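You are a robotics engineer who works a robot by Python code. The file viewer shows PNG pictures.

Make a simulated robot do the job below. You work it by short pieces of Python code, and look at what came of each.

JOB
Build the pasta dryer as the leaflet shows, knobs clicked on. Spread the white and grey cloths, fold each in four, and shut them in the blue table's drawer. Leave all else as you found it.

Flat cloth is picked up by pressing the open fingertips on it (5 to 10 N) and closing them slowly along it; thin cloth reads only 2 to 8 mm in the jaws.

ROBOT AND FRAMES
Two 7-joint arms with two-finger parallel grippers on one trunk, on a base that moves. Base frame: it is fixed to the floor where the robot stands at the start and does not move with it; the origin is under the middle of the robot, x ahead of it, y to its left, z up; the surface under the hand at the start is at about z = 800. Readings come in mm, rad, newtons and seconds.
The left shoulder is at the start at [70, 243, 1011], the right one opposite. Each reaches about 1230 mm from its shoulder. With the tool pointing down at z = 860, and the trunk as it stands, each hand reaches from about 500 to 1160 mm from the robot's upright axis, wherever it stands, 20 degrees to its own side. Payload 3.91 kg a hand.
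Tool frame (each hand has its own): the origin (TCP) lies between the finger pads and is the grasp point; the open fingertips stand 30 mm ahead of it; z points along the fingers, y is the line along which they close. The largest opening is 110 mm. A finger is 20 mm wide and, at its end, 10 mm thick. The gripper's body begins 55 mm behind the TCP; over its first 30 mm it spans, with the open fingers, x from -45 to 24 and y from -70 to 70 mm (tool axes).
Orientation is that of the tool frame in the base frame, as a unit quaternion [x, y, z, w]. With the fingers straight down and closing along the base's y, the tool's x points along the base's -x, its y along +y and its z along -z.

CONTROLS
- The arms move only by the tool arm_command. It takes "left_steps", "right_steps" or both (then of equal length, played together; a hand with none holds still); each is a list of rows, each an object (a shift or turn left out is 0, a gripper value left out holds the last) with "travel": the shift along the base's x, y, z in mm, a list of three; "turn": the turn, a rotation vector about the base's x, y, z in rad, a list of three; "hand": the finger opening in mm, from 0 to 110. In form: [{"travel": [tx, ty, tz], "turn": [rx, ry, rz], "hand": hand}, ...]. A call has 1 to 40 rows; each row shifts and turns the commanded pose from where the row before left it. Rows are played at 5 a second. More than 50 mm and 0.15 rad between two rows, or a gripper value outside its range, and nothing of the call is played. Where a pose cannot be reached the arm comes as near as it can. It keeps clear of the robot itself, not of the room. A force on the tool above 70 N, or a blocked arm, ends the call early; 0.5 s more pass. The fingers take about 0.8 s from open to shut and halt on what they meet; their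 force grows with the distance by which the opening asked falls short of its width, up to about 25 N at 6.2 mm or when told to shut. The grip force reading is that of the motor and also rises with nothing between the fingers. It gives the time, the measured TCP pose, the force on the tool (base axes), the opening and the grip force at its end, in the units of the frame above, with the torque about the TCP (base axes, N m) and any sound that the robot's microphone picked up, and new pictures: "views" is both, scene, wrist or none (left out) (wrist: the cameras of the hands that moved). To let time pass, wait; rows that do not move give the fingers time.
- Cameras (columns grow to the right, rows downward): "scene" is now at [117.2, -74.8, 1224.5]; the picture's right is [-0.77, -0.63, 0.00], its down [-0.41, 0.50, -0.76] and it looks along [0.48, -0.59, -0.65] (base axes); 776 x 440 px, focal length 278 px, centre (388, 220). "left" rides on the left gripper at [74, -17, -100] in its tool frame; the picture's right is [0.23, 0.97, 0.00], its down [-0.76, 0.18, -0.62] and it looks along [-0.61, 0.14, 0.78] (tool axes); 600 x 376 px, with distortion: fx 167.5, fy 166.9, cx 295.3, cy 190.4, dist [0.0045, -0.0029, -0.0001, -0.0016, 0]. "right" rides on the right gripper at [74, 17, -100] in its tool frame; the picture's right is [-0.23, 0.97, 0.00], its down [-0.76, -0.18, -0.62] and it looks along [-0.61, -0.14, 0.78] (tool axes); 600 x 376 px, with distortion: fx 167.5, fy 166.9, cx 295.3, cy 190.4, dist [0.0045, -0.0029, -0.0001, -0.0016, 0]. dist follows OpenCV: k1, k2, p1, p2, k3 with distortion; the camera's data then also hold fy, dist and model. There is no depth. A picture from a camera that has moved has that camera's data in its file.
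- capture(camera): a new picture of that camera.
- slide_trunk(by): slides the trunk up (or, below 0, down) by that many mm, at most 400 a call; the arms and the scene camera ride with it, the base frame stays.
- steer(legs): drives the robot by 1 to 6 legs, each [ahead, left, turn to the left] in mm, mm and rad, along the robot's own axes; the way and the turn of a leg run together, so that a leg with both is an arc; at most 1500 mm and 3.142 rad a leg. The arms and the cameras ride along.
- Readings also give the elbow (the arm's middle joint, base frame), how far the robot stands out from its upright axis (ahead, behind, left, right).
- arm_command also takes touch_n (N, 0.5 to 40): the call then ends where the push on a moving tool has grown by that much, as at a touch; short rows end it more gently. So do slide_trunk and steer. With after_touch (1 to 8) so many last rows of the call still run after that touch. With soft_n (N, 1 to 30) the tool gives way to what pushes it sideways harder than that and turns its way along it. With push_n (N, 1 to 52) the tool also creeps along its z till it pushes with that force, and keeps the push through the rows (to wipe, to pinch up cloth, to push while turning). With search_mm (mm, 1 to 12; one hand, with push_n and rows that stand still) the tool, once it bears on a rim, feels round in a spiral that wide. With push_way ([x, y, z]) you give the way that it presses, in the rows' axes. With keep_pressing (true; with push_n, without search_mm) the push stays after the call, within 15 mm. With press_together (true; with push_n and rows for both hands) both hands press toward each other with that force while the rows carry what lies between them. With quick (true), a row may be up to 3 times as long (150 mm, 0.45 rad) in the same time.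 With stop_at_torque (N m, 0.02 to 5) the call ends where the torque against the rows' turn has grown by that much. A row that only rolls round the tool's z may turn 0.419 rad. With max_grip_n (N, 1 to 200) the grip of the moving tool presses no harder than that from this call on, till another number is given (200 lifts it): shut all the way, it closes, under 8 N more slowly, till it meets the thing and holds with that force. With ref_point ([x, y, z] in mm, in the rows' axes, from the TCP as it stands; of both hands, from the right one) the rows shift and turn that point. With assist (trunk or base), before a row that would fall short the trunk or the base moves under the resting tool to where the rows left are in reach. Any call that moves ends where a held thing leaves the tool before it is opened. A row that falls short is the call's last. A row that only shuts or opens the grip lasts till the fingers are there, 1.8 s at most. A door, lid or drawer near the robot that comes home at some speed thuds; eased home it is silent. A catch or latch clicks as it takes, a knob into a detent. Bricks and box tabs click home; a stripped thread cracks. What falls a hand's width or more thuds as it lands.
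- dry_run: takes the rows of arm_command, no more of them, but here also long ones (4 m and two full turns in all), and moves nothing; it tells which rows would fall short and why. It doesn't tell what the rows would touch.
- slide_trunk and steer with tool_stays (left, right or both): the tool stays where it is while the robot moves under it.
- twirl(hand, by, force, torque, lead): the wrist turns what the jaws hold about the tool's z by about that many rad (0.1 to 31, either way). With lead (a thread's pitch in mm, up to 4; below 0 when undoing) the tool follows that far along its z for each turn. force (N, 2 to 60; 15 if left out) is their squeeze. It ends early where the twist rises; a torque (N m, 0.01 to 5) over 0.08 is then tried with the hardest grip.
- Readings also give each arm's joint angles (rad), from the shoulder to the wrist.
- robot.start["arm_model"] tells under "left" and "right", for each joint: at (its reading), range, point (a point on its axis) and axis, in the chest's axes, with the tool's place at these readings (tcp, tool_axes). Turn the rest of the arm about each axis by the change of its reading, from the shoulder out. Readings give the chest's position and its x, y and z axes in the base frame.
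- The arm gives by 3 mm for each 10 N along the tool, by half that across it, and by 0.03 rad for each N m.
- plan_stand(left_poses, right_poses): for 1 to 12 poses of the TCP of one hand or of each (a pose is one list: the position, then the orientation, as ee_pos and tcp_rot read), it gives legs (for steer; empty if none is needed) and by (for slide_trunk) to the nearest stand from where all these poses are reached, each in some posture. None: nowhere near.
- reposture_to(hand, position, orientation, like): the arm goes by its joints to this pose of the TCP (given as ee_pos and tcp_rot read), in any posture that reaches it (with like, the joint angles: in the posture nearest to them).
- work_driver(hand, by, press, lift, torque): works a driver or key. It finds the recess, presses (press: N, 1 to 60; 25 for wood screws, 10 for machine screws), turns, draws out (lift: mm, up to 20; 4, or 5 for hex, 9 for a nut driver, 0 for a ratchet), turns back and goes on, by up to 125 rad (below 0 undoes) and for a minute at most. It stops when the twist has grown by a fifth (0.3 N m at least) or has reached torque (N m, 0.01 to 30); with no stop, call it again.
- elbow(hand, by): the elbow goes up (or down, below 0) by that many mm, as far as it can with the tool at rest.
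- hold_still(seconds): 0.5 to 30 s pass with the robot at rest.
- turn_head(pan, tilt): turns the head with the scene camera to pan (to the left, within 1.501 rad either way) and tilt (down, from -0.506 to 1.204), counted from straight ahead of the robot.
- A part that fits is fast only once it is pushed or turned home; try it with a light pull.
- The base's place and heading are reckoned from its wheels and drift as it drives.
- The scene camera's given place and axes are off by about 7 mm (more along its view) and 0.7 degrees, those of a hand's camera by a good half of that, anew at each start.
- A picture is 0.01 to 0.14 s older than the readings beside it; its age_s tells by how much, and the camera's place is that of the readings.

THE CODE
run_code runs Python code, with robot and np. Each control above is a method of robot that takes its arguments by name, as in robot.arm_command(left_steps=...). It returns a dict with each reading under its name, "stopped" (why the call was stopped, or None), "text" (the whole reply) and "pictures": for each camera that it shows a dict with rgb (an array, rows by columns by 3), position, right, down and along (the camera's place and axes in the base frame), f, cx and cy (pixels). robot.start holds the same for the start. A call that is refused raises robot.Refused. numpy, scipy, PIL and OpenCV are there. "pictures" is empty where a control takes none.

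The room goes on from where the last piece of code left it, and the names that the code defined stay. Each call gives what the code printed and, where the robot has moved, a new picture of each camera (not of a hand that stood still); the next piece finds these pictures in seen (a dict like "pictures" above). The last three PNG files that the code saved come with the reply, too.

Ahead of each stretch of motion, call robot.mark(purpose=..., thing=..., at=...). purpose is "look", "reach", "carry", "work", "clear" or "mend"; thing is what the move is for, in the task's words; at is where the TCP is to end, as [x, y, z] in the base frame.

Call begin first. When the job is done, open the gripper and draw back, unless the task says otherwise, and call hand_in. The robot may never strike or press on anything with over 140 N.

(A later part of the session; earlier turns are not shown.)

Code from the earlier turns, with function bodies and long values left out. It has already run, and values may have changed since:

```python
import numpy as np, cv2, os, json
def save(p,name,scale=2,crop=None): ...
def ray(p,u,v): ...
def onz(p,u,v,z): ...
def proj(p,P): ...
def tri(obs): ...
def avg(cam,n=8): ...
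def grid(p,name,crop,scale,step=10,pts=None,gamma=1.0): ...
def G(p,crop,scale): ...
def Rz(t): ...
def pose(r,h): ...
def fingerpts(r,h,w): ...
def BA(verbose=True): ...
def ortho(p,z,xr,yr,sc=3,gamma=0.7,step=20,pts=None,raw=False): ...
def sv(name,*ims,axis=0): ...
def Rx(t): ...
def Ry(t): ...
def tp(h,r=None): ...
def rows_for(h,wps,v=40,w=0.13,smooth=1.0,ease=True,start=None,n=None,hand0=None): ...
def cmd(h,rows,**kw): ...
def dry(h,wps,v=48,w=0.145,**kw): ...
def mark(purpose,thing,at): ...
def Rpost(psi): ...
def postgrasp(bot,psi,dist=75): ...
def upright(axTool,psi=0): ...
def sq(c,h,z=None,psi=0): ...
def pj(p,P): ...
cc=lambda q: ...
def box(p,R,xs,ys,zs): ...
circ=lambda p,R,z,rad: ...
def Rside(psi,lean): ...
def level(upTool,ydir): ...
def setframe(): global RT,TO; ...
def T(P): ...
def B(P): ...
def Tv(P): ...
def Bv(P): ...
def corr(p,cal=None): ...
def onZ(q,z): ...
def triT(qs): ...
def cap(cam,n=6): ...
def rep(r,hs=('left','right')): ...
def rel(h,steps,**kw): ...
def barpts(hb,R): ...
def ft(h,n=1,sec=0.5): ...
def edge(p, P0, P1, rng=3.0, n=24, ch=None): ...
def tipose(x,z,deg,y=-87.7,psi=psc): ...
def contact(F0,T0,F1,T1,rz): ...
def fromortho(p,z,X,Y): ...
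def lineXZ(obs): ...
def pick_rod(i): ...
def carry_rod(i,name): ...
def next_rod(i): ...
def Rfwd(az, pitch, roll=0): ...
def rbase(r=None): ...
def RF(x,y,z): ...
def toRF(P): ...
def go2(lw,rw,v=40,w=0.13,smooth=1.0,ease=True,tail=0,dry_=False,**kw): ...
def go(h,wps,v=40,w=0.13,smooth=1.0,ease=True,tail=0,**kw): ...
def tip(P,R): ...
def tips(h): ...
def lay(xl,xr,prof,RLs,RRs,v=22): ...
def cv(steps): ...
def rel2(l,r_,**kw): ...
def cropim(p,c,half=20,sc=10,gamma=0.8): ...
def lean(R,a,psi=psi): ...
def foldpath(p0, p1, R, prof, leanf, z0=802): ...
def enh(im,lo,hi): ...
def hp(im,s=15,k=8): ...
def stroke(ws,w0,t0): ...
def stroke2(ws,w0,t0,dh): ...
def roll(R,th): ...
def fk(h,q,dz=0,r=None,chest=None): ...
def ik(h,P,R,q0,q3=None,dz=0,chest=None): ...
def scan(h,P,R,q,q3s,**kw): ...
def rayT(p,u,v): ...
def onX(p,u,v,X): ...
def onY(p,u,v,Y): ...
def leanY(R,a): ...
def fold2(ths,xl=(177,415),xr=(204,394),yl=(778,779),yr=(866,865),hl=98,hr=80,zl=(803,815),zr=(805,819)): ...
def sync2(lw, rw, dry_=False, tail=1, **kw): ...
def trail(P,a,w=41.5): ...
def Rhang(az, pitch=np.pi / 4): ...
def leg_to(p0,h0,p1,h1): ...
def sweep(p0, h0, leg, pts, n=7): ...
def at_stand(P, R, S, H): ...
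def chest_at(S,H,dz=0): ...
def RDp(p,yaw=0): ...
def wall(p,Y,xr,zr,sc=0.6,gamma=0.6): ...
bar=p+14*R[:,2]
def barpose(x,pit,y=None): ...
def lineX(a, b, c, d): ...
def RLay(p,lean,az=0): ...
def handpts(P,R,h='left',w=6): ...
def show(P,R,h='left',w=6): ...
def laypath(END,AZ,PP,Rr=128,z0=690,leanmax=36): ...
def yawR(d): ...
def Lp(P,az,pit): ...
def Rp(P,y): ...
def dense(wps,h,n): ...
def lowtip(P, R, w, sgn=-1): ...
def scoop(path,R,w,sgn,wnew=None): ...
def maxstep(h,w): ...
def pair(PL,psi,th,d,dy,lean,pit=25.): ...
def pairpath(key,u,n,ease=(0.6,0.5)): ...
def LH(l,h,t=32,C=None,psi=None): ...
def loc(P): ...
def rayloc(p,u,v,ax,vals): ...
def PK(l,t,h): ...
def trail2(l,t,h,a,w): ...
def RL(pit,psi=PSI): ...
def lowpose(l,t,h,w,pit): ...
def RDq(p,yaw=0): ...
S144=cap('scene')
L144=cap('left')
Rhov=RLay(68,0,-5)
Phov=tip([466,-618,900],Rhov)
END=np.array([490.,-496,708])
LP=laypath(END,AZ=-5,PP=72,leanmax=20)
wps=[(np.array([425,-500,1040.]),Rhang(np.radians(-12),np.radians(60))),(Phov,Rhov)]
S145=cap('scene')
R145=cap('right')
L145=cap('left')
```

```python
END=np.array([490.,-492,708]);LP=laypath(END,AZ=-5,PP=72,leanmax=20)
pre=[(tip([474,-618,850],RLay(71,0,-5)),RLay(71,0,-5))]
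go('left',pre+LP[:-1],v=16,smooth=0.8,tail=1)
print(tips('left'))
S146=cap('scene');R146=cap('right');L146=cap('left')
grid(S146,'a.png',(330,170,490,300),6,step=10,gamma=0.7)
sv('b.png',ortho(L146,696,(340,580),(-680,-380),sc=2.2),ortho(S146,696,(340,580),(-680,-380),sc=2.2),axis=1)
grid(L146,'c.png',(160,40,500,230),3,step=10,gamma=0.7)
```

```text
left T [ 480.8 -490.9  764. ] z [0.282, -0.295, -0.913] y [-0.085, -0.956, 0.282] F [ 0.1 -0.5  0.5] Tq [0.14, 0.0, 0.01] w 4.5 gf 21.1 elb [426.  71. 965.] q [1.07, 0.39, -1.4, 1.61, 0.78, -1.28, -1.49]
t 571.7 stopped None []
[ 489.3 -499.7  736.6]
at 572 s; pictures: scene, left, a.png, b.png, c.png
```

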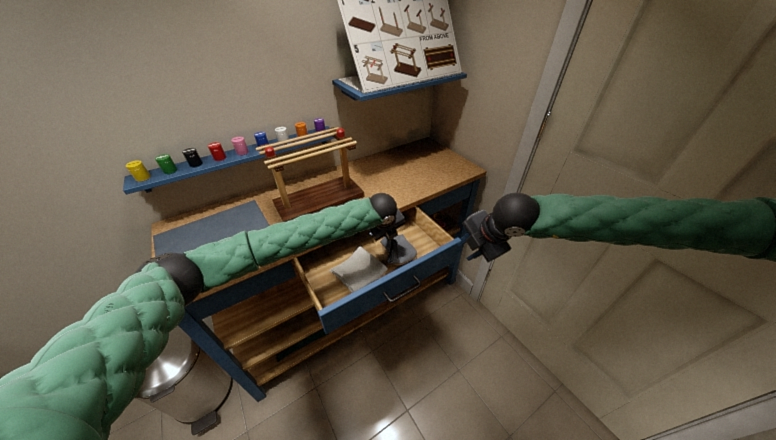

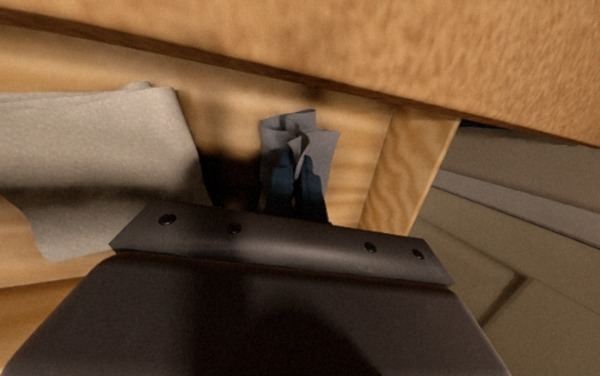

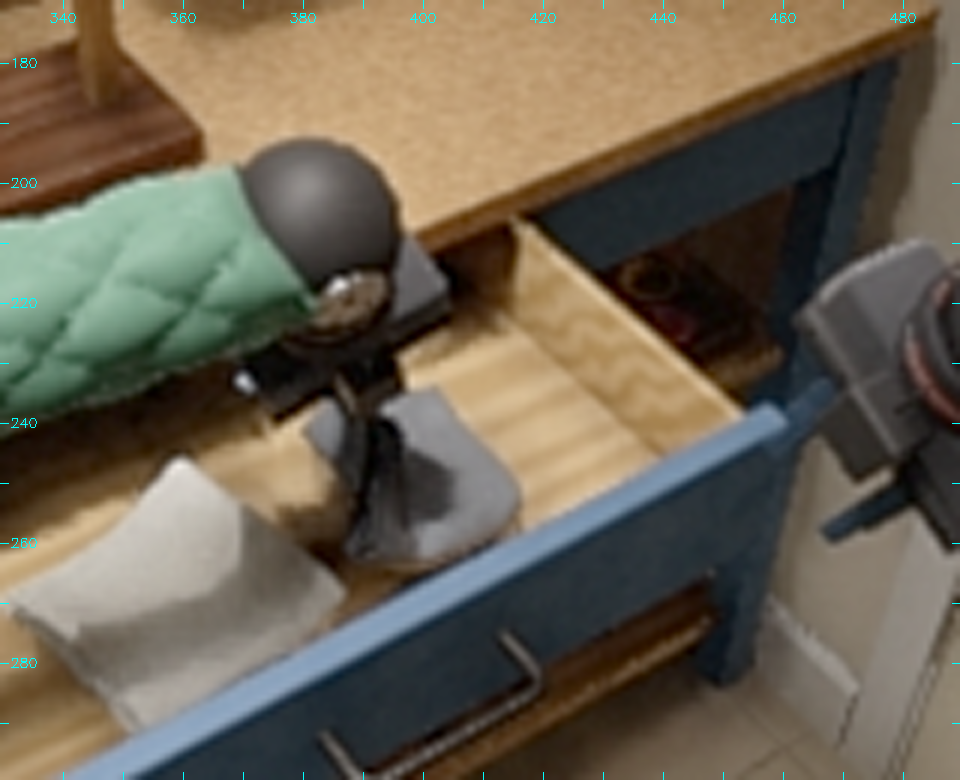

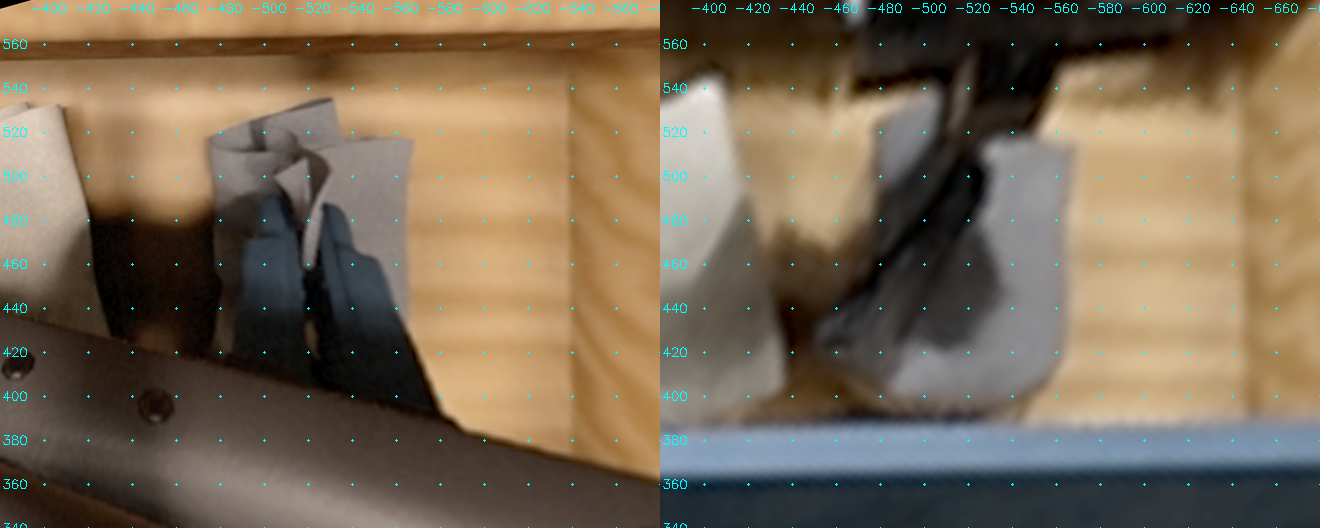

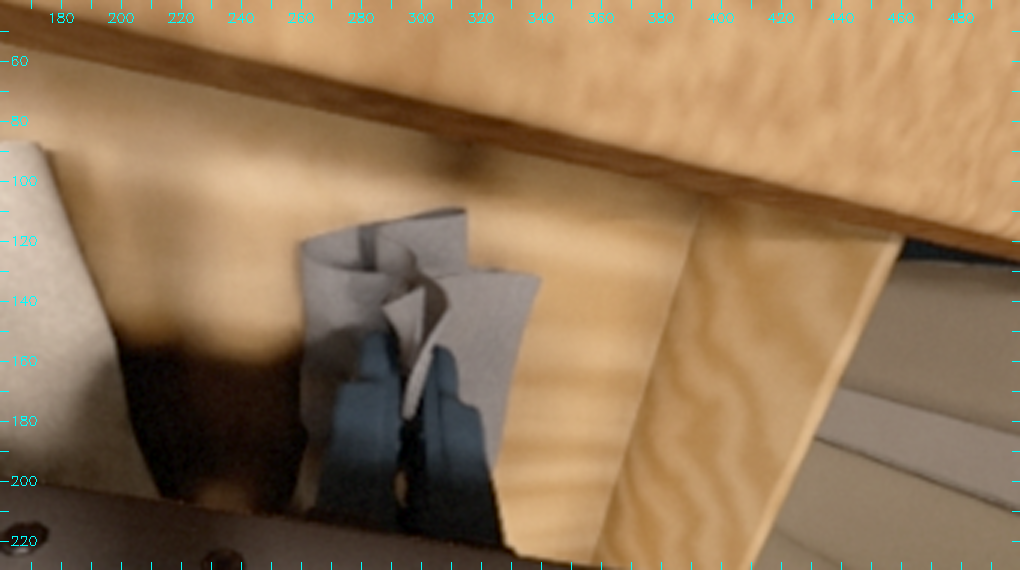

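```python
def lay(x,y,z,lean,w=None,pp=72):
    R=RLay(pp,lean,-5);return (tip([x,y,z],R),R) if w is None else (tip([x,y,z],R),R,w)
wps=[lay(489,-480,726,19),lay(487,-462,716,21),lay(486,-452,711,22)]
show(*wps[-1])
go('left',wps,v=10,smooth=0.6,tail=1,touch_n=6)
print(tips('left'))
S147=cap('scene');R147=cap('right');L147=cap('left')
grid(S147,'a.png',(320,180,470,300),6.5,step=10,gamma=0.7)
sv('b.png',ortho(L147,696,(340,580),(-660,-360),sc=2.2),ortho(S147,696,(340,580),(-660,-360),sc=2.2),axis=1)
grid(L147,'c.png',(200,70,420,230),4.5,step=10,gamma=0.6)
```

```text
TCP [478.0, -441.0, 737.0] {'cam': ([499, -408, 813], [546, -360, 868]), 'body': ([425, -473, 760], [488, -349, 851]), 'box': ([402, -448, 764], [421, -372, 833]), 'tips': ([475, -464, 703], [497, -440, 719])}
left T [ 477.6 -440.6  738.3] z [0.277, -0.386, -0.88] y [-0.083, -0.922, 0.378] F [-0.2 -0.7  0.5] Tq [0.16, -0.02, 0.01] w 4.5 gf 20.7 elb [418. 138. 944.] q [1.0, 0.5, -1.38, 1.71, 0.72, -1.16, -1.46]
t 574.5 stopped None []
[ 485.9 -452.2  711.9]
at 575 s; pictures: scene, left, a.png, b.png, c.png
```

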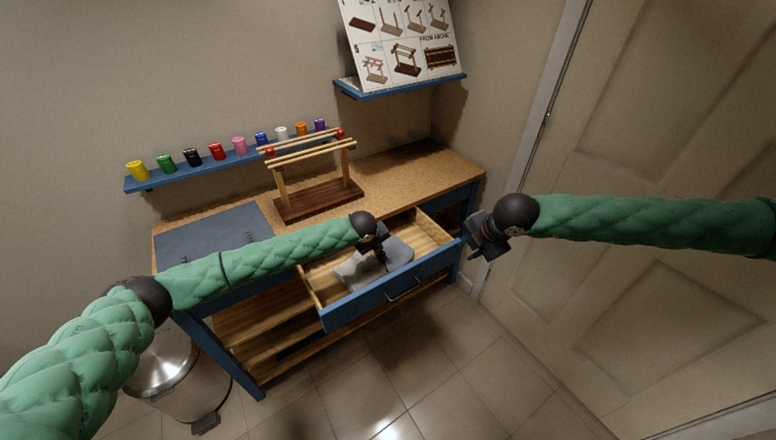

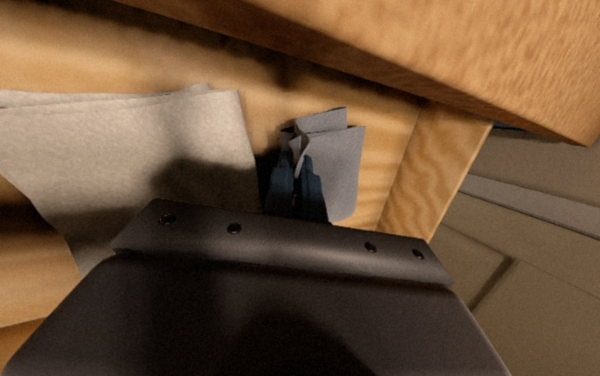

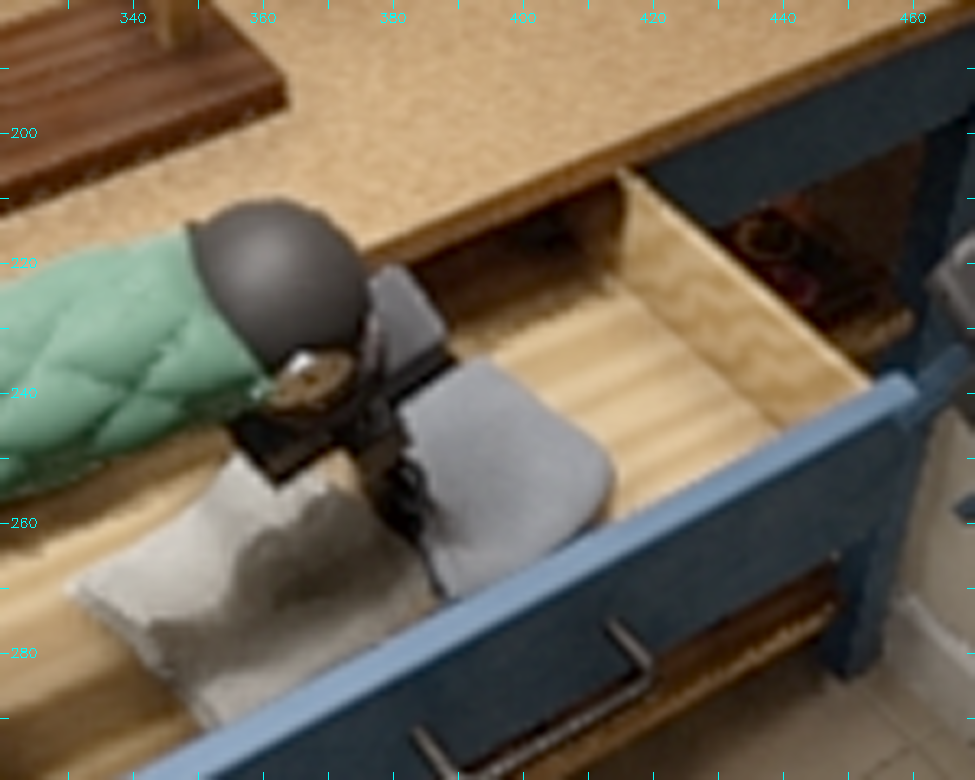

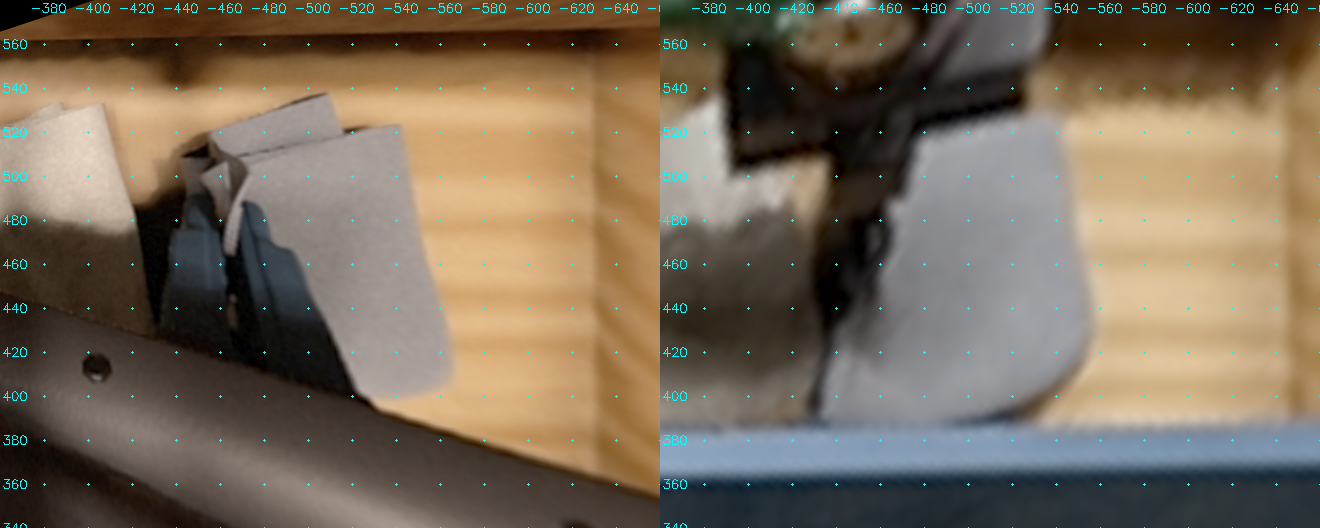

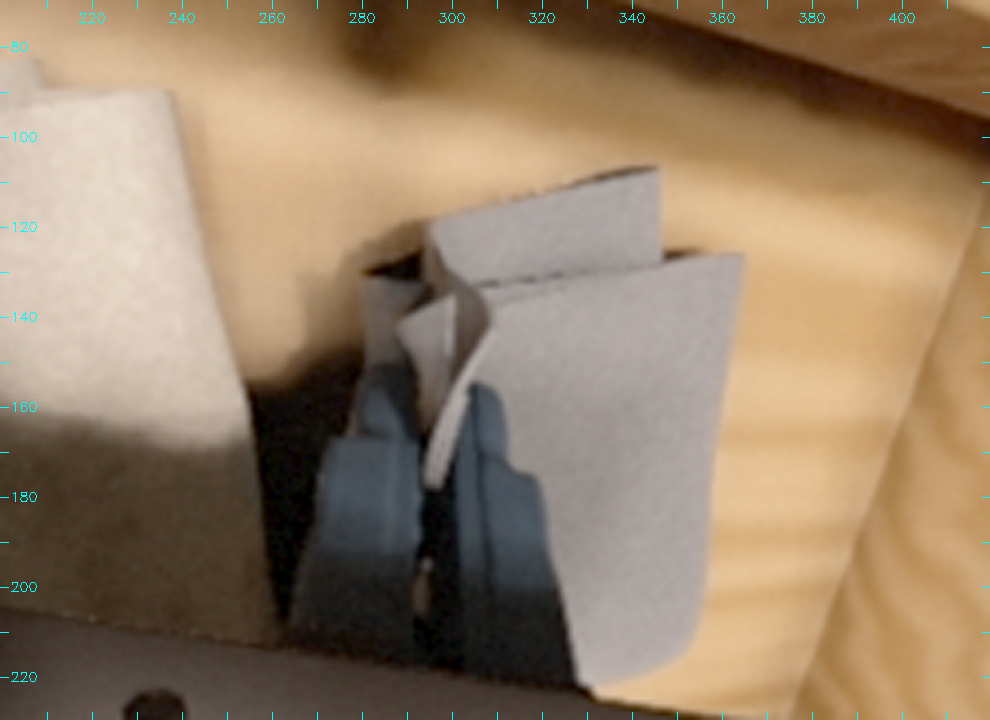

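```python
mark('clear','grey cloth',lay(470,-410,800,0)[0])
go('left',[lay(486,-452,714,20,14),lay(486,-451,716,17,24)],v=4,w=0.05,ease=False)
go('left',[lay(486,-432,719,8),lay(486,-411,720,0),lay(480,-405,748,0)],v=10,w=0.1,smooth=0.6,tail=1,touch_n=6)
print(tips('left'))
S148=cap('scene');L148=cap('left')
grid(S148,'a.png',(320,180,470,300),6.5,step=10,gamma=0.7)
sv('b.png',ortho(L148,696,(340,580),(-660,-360),sc=2.2),ortho(S148,696,(340,580),(-660,-360),sc=2.2),axis=1)
grid(L148,'c.png',(200,70,450,230),4,step=10,gamma=0.6)
```

```text
left T [ 477.6 -443.   742.7] z [0.281, -0.302, -0.911] y [-0.086, -0.953, 0.29] F [ 0.  -0.6  0.6] Tq [0.1, 0.02, 0.0] w 23.5 gf 0.1 elb [424. 119. 955.] q [1.03, 0.47, -1.4, 1.69, 0.75, -1.25, -1.48]
t 576.1 stopped None []
left T [ 470.7 -404.3  776.7] z [0.313, -0.031, -0.949] y [-0.084, -0.996, 0.005] F [ 0.  -0.5  0.3] Tq [0.08, -0.0, 0.02] w 23.5 gf 0.1 elb [441. 106. 993.] q [1.12, 0.46, -1.46, 1.73, 0.83, -1.55, -1.5]
t 579.0 stopped None []
[ 480.1 -405.3  748.2]
at 579 s; pictures: scene, left, a.png, b.png, c.png
```

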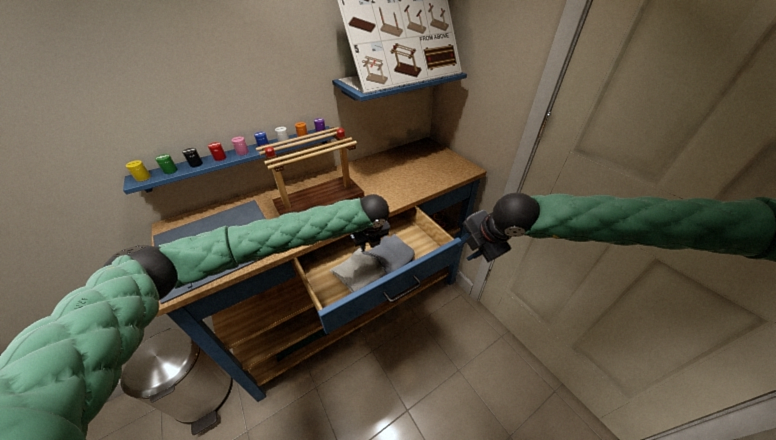

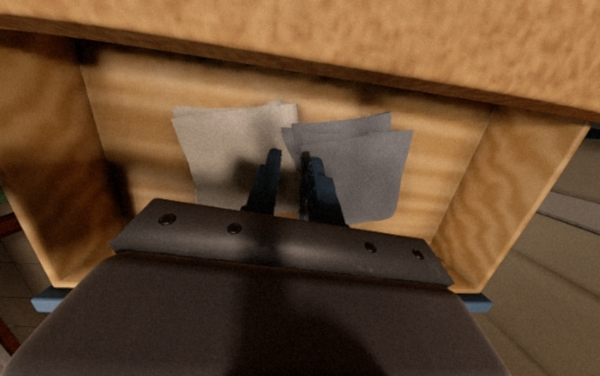

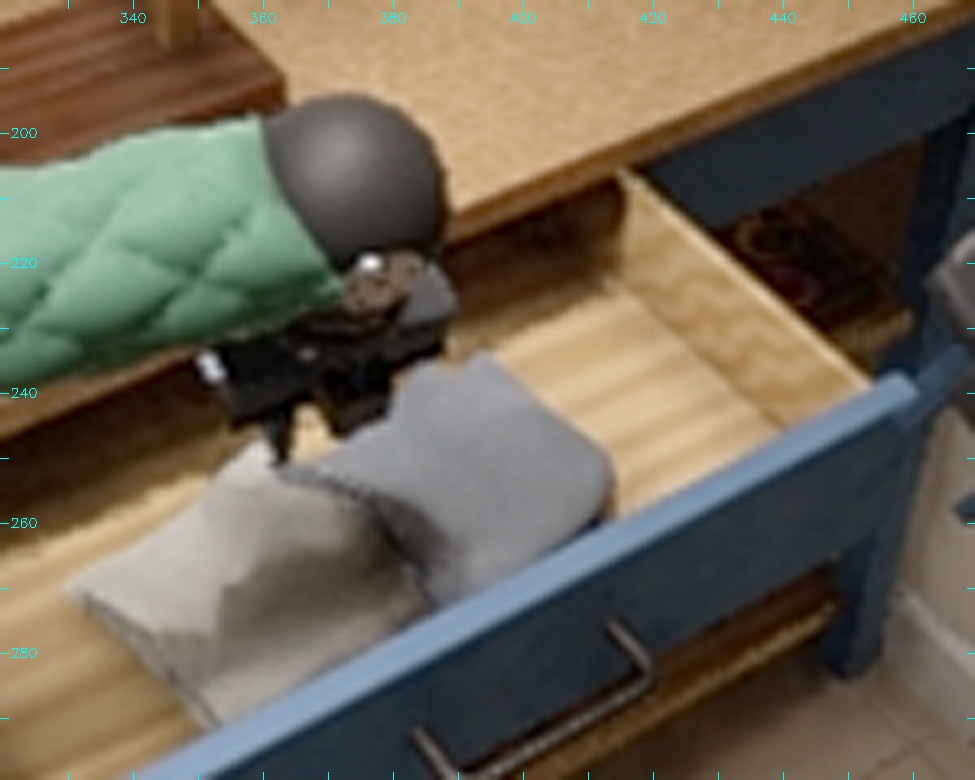

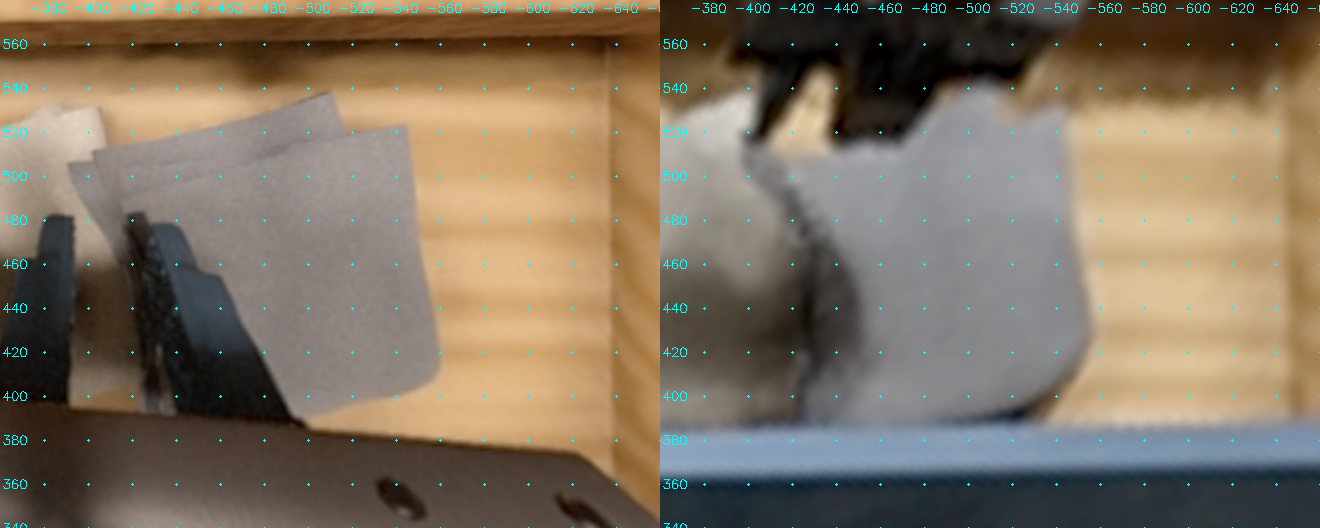

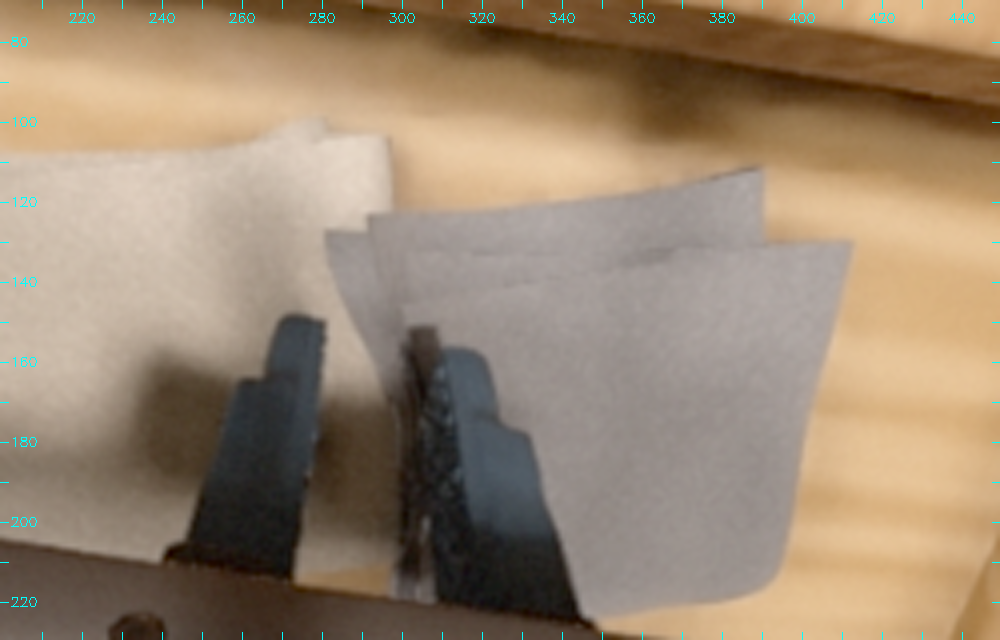

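```python
grid(S148,'a.png',(375,265,430,310),16,step=5,gamma=0.6)
a=onZ((S148,390.6,300.2),718);b=onZ((S148,419,283.2),718);print(a,b,(a+b)/2)
print(onZ((L144,338,206),718))
print('old bar',bar)
PLrest=np.array([420.,-140,950]);RLrest=RLay(68,0,-20)
bar=np.array([(a[0]+b[0])/2,(a[1]+b[1])/2,718.])
def barq(x,pit,back=0):
    R=RDq(pit,1.0);c=np.array([x,bar[1]+(x-bar[0])*0.018,bar[2]]);return (c-(14+back)*R[:,2],R)
for P,R in (barq(bar[0],66,60),barq(bar[0],66),barq(bar[0]+150,58),barq(bar[0]+242,50)): show(P,R,'right',32)
lwp=[(tip([472,-400,830],RLay(72,0,-5)),RLay(72,0,-5),40),(np.array([445,-300,930.]),RLay(70,0,-12),60),(PLrest,RLrest,70)]
rwp=[(tp('right')[0]+[0,5,0],tp('right')[1]),barq(bar[0],66,110),barq(bar[0],66,60)]
go2(lwp,rwp,v=30,dry_=True)
dry('right',rwp+[barq(bar[0],66),barq(bar[0]+100,62),barq(bar[0]+242,50)])
```

```text
[ 284.4 -374.   718. ] [ 288.4 -478.7  718. ] [ 286.4 -426.4  718. ]
[ 279.9 -483.9  718. ]
old bar [ 476.3 -426.2  718.7]
TCP [256.0, -427.0, 786.0] {'cam': ([177, -520, 846], [225, -483, 894]), 'body': ([164, -450, 814], [287, -404, 898]), 'box': ([183, -383, 825], [260, -382, 898]), 'tips': ([245, -437, 748], [292, -416, 769])}
TCP [281.0, -426.0, 731.0] {'cam': ([202, -520, 791], [250, -483, 839]), 'body': ([188, -450, 759], [311, -404, 843]), 'box': ([208, -383, 771], [284, -381, 843]), 'tips': ([269, -437, 693], [317, -416, 714])}
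TCP [429.0, -424.0, 730.0] {'cam': ([338, -517, 781], [388, -481, 830]), 'body': ([328, -448, 747], [448, -401, 843]), 'box': ([344, -380, 762], [423, -379, 839]), 'tips': ([423, -434, 691], [467, -413, 718])}
TCP [519.0, -422.0, 729.0] {'cam': ([418, -516, 769], [469, -479, 820]), 'body': ([412, -446, 735], [528, -400, 840]), 'box': ([425, -379, 753], [505, -377, 832]), 'tips': ([519, -432, 689], [559, -411, 722])}
14 every row is in reach
12 right hand would fall short: row 10, 11, 12 (row 10: the arm would meet the other arm; short by 7.0 mm and 0.017 rad; the last pose is in reach with the trunk moved by 100.0 mm; with assist the robot looks for a place from which the rows are in reach)
at 579 s; pictures: scene, a.png
```

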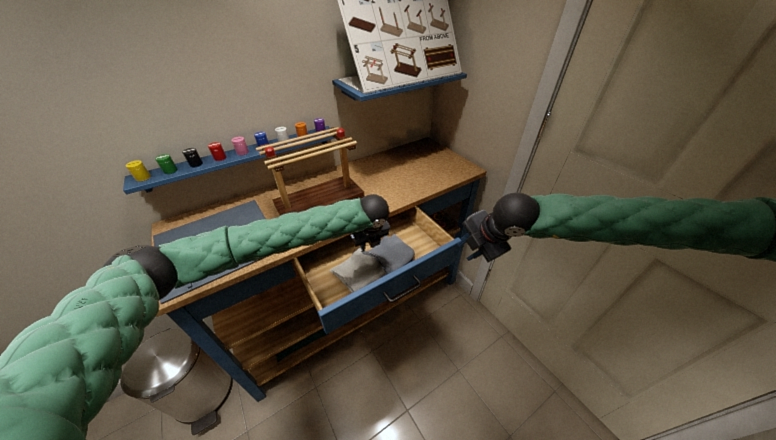

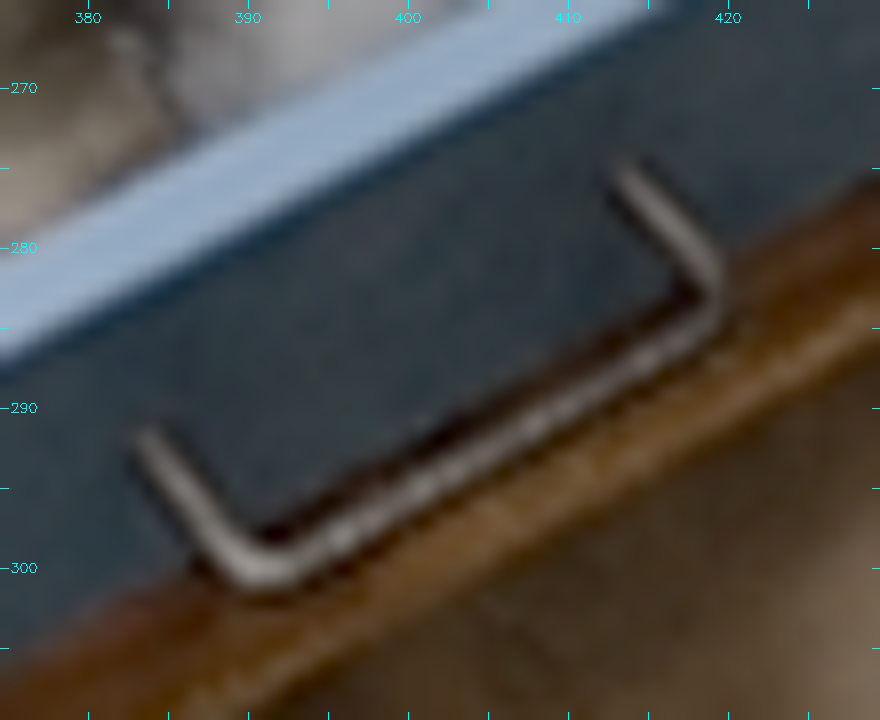

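```python
rwp=[(np.array([214,-520,850.]),RDq(60,1.0),30),(np.array([222,-445,800.]),RDq(54,1.0),28),(*barq(bar[0],52,45),26)]
go2(lwp,rwp,v=30,dry_=True)
mark('clear','grey cloth',PLrest)
go('left',lwp,v=34)
S149=cap('scene',8)
mark('reach',"blue table's drawer",barq(bar[0],52)[0])
go('right',rwp,v=30)
S150=cap('scene');R150=cap('right');L150=cap('left')
grid(S149,'a.png',(315,205,445,315),7.5,step=10,gamma=0.75)
sv('b.png',ortho(S149,700,(360,580),(-660,-200),sc=2.6))
E=np.array([[bar[0]-2,-374,718],[bar[0],-426,718],[bar[0]+2,-478.7,718]])
grid(R150,'c.png',(200,20,400,225),5,step=10,gamma=0.55,pts=pj(R150,E))
```

```text
14 every row is in reach
left T [ 419.8 -139.1  950.3] z [0.347, -0.128, -0.929] y [-0.344, -0.939, 0.001] F [ 0.  -0.5  0.3] Tq [0.08, 0.01, 0.02] w 69.5 gf 0.0 elb [ 407.  385. 1103.] q [1.21, 1.02, -1.35, 2.35, 1.0, -1.58, -1.74]
t 581.7 stopped None []
right T [ 250.6 -428.9  763.9] z [0.614, 0.01, -0.789] y [-0.789, -0.017, -0.614] F [-0.2  0.1  0.2] Tq [-0.05, -0.0, 0.0] w 27.5 gf 0.0 elb [-190. -806.  998.] q [0.95, 0.92, -1.56, 2.27, -2.77, 1.09, 2.67]
t 584.4 stopped None []
at 584 s; pictures: scene, right, left, a.png, b.png, c.png
```

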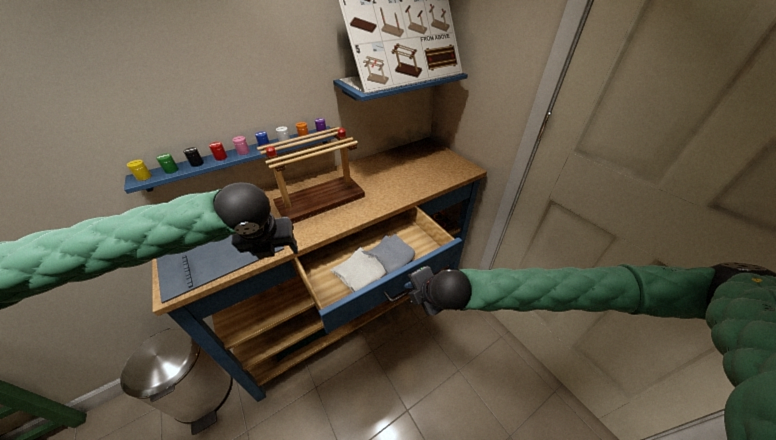

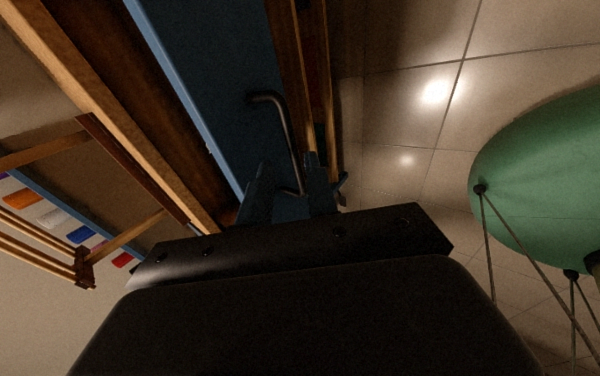

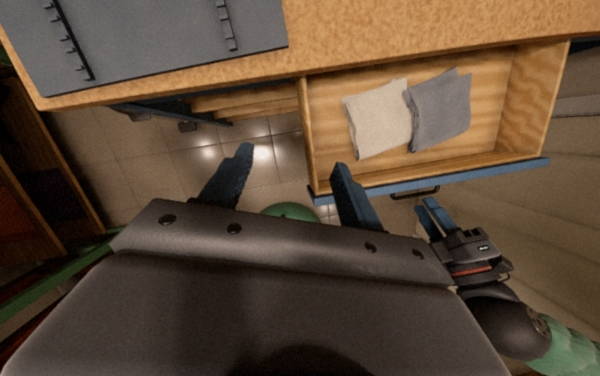

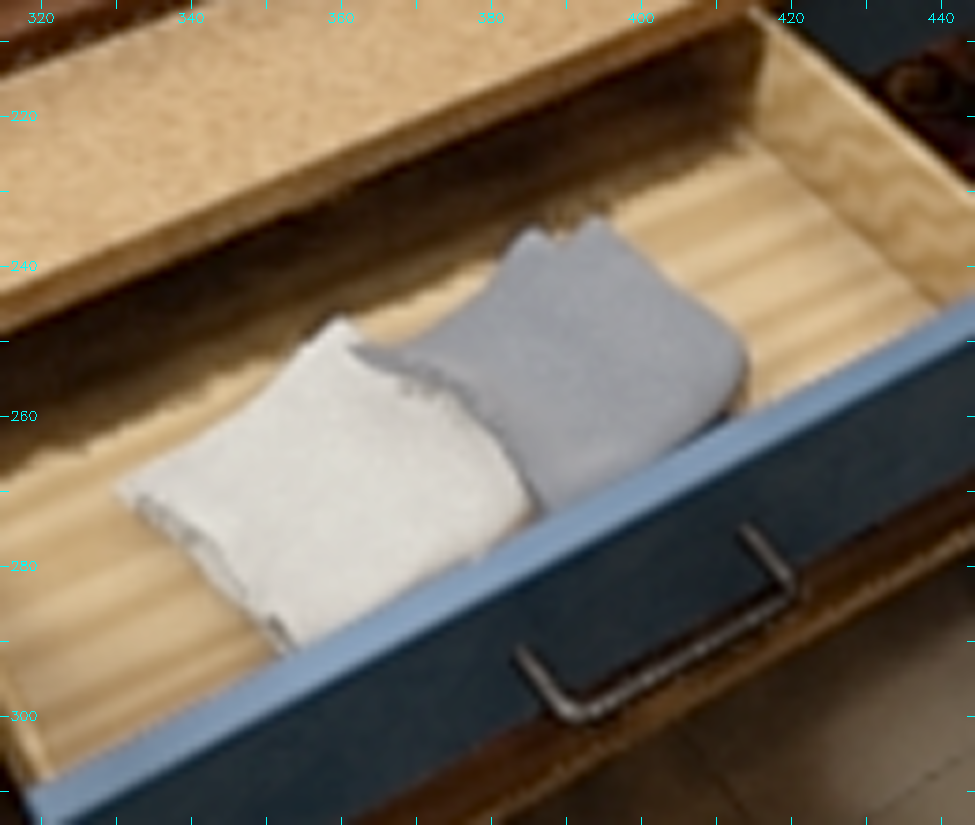

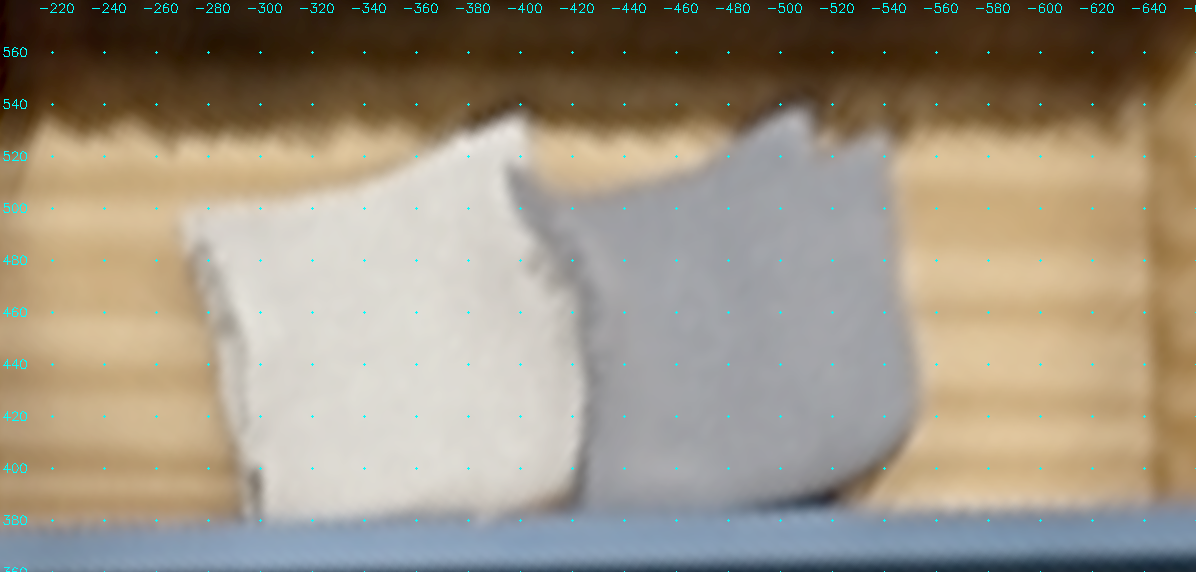

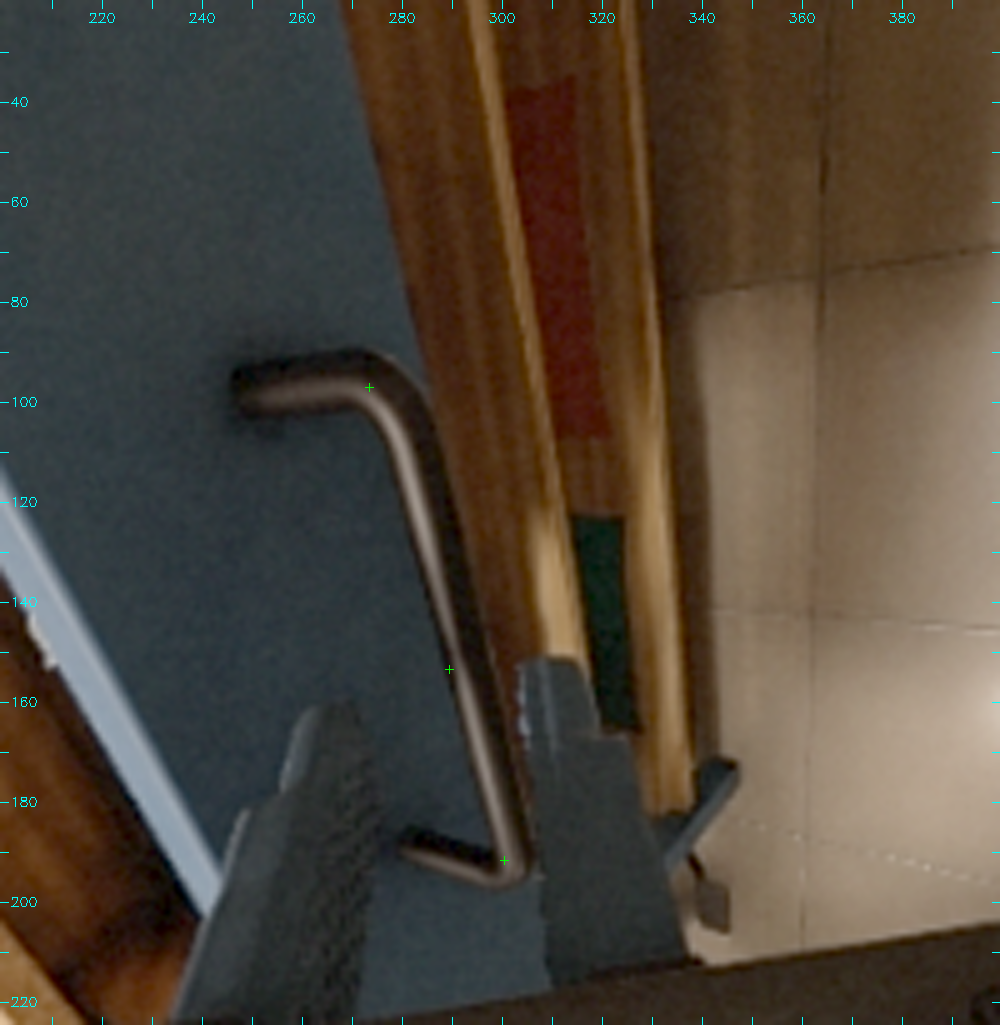

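```python
L151=cap('left',12)
grid(L151,'a.png',(325,50,500,175),6,step=10,gamma=0.8)
sv('b.png',ortho(L151,698,(350,570),(-620,-230),sc=3))
p,R=tp('right');tq=tips('right')
print(np.round(pj(R150,np.array([tq+s*13.75*R[:,1]+10*R[:,0] for s in(-1,1)])),1))
for px in ((284,112),(293.7,153),(301,185)):
    o,d=rayT(R150,*px);P=o+d*(718-o[2])/d[2];print(px,P.round(1),((P-tq)@R).round(1))
print(triT([(L151,437,191.5),(R150,278.5,94.5),(S149,420,282.5)]))
```

```text
[[270.1 158.7]
 [301.3 152.1]]
(284, 112) [ 280.5 -466.7  718. ] [38.2  5.3 24.2]
(293.7, 153) [ 280.4 -427.3  718. ] [-1.1  4.6 24.6]
(301, 185) [ 280.8 -385.6  718. ] [-42.8   3.6  25.2]
(array([ 282.1, -479.8,  722.3]), [array([-0.4, -0.6]), array([-3.4,  2.3]), array([1. , 0.9])])
at 584 s; pictures: a.png, b.png
```

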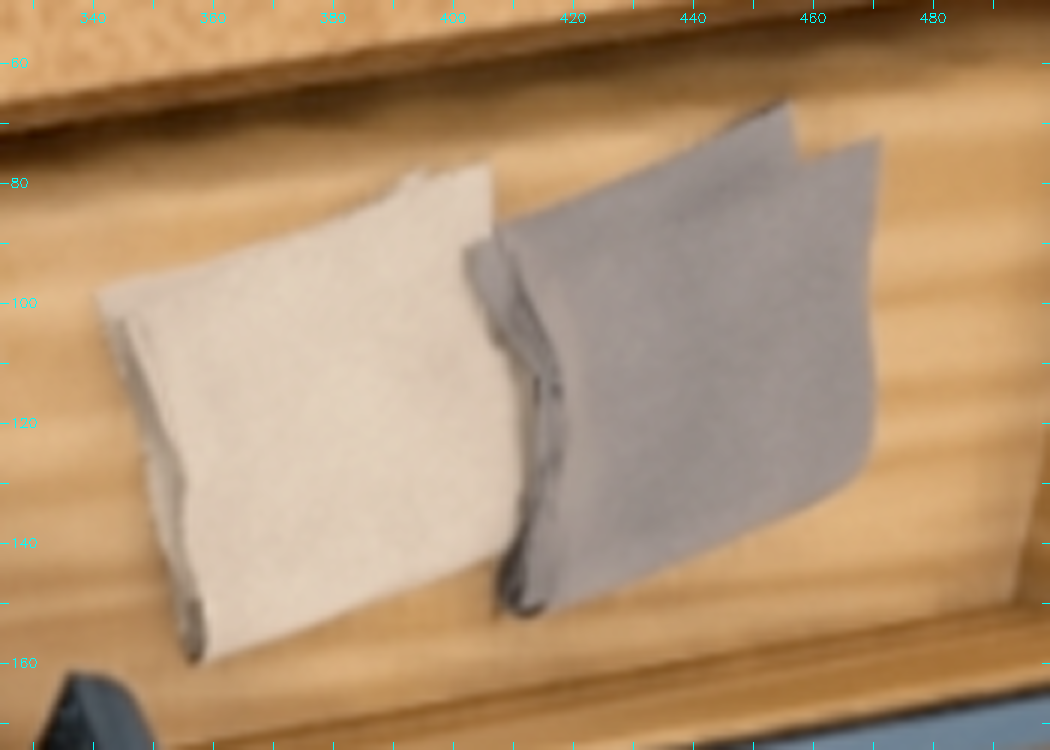

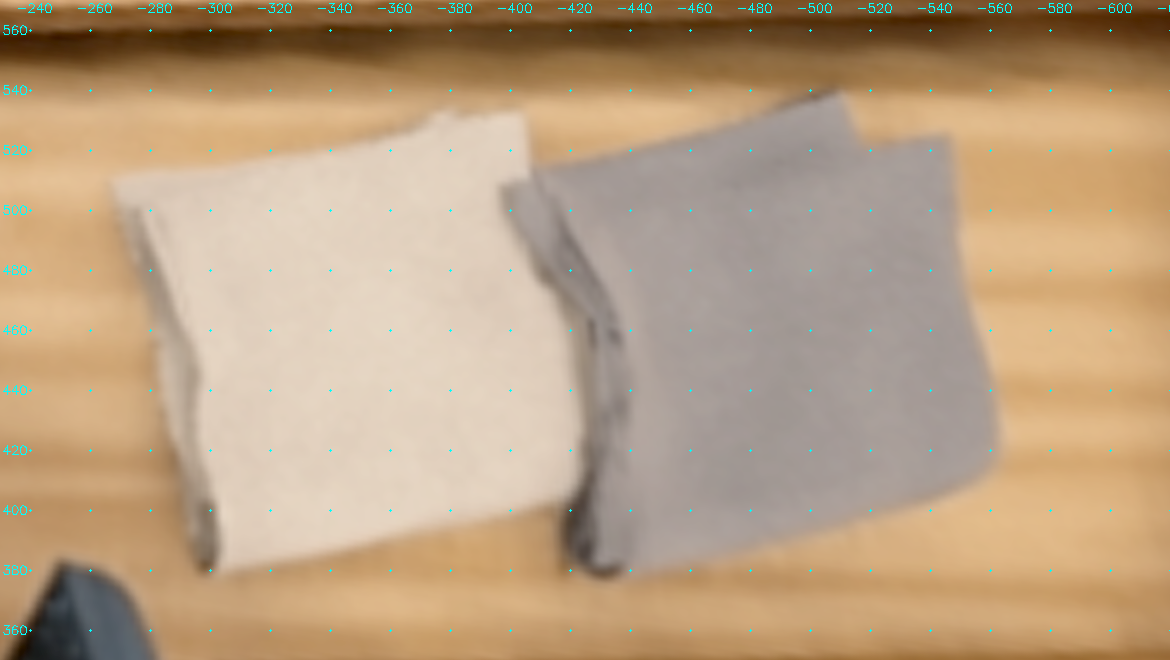

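```python
bar=np.array([282.,-427,718.5])
mark('reach',"blue table's drawer",barq(bar[0],52)[0])
go('right',[barq(bar[0],52,22),barq(bar[0],52)],v=16,touch_n=6)
r=rel('right',[{'hand':0},{},{}],max_grip_n=20)
assert 5<r['right_grip_width']<16, 'bar not held'
wps=[barq(bar[0]+110,52),barq(bar[0]+222,51)]
dry('right',wps+[barq(bar[0]+250,51)])
mark('work',"blue table's drawer",barq(bar[0]+242,51)[0])
r=go('right',wps,v=20,soft_n=8,tail=1)
S152=cap('scene');R152=cap('right');L152=cap('left')
grid(S152,'a.png',(280,180,490,330),4.5,step=10,gamma=0.75)
sv('b.png',(255*(L152['rgb']/255.)**0.7).astype(np.uint8),(255*(R152['rgb']/255.)**0.6).astype(np.uint8))
```

```text
right T [ 272.7 -426.8  729.8] z [0.617, 0.016, -0.787] y [-0.787, -0.012, -0.617] F [0.1 0.4 0.3] Tq [-0.08, 0.03, -0.01] w 27.5 gf 0.0 elb [-177. -795.  979.] q [0.92, 0.87, -1.57, 2.19, -2.79, 1.04, 2.66]
t 587.1 stopped None []
right T [ 273. -427.  730.] z [0.615, 0.012, -0.789] y [-0.788, -0.018, -0.615] F [2.9 0.7 0.8] Tq [-0.09, 0.03, 0.29] w 10.0 gf 20.8 elb [-176. -795.  979.] q [0.92, 0.87, -1.57, 2.19, -2.79, 1.04, 2.66]
t 588.5 stopped None []
7 every row is in reach
right T [ 488.9 -423.6  729.8] z [0.623, 0.012, -0.782] y [-0.782, -0.019, -0.623] F [-3.4 -0.8  0.4] Tq [-0.22, 0.04, 0.18] w 9.8 gf 20.4 elb [ -30. -725.  953.] q [1.0, 0.58, -1.45, 1.76, -2.59, 0.98, 2.45]
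t 591.8 stopped None []
at 592 s; pictures: scene, right, a.png, b.png
```

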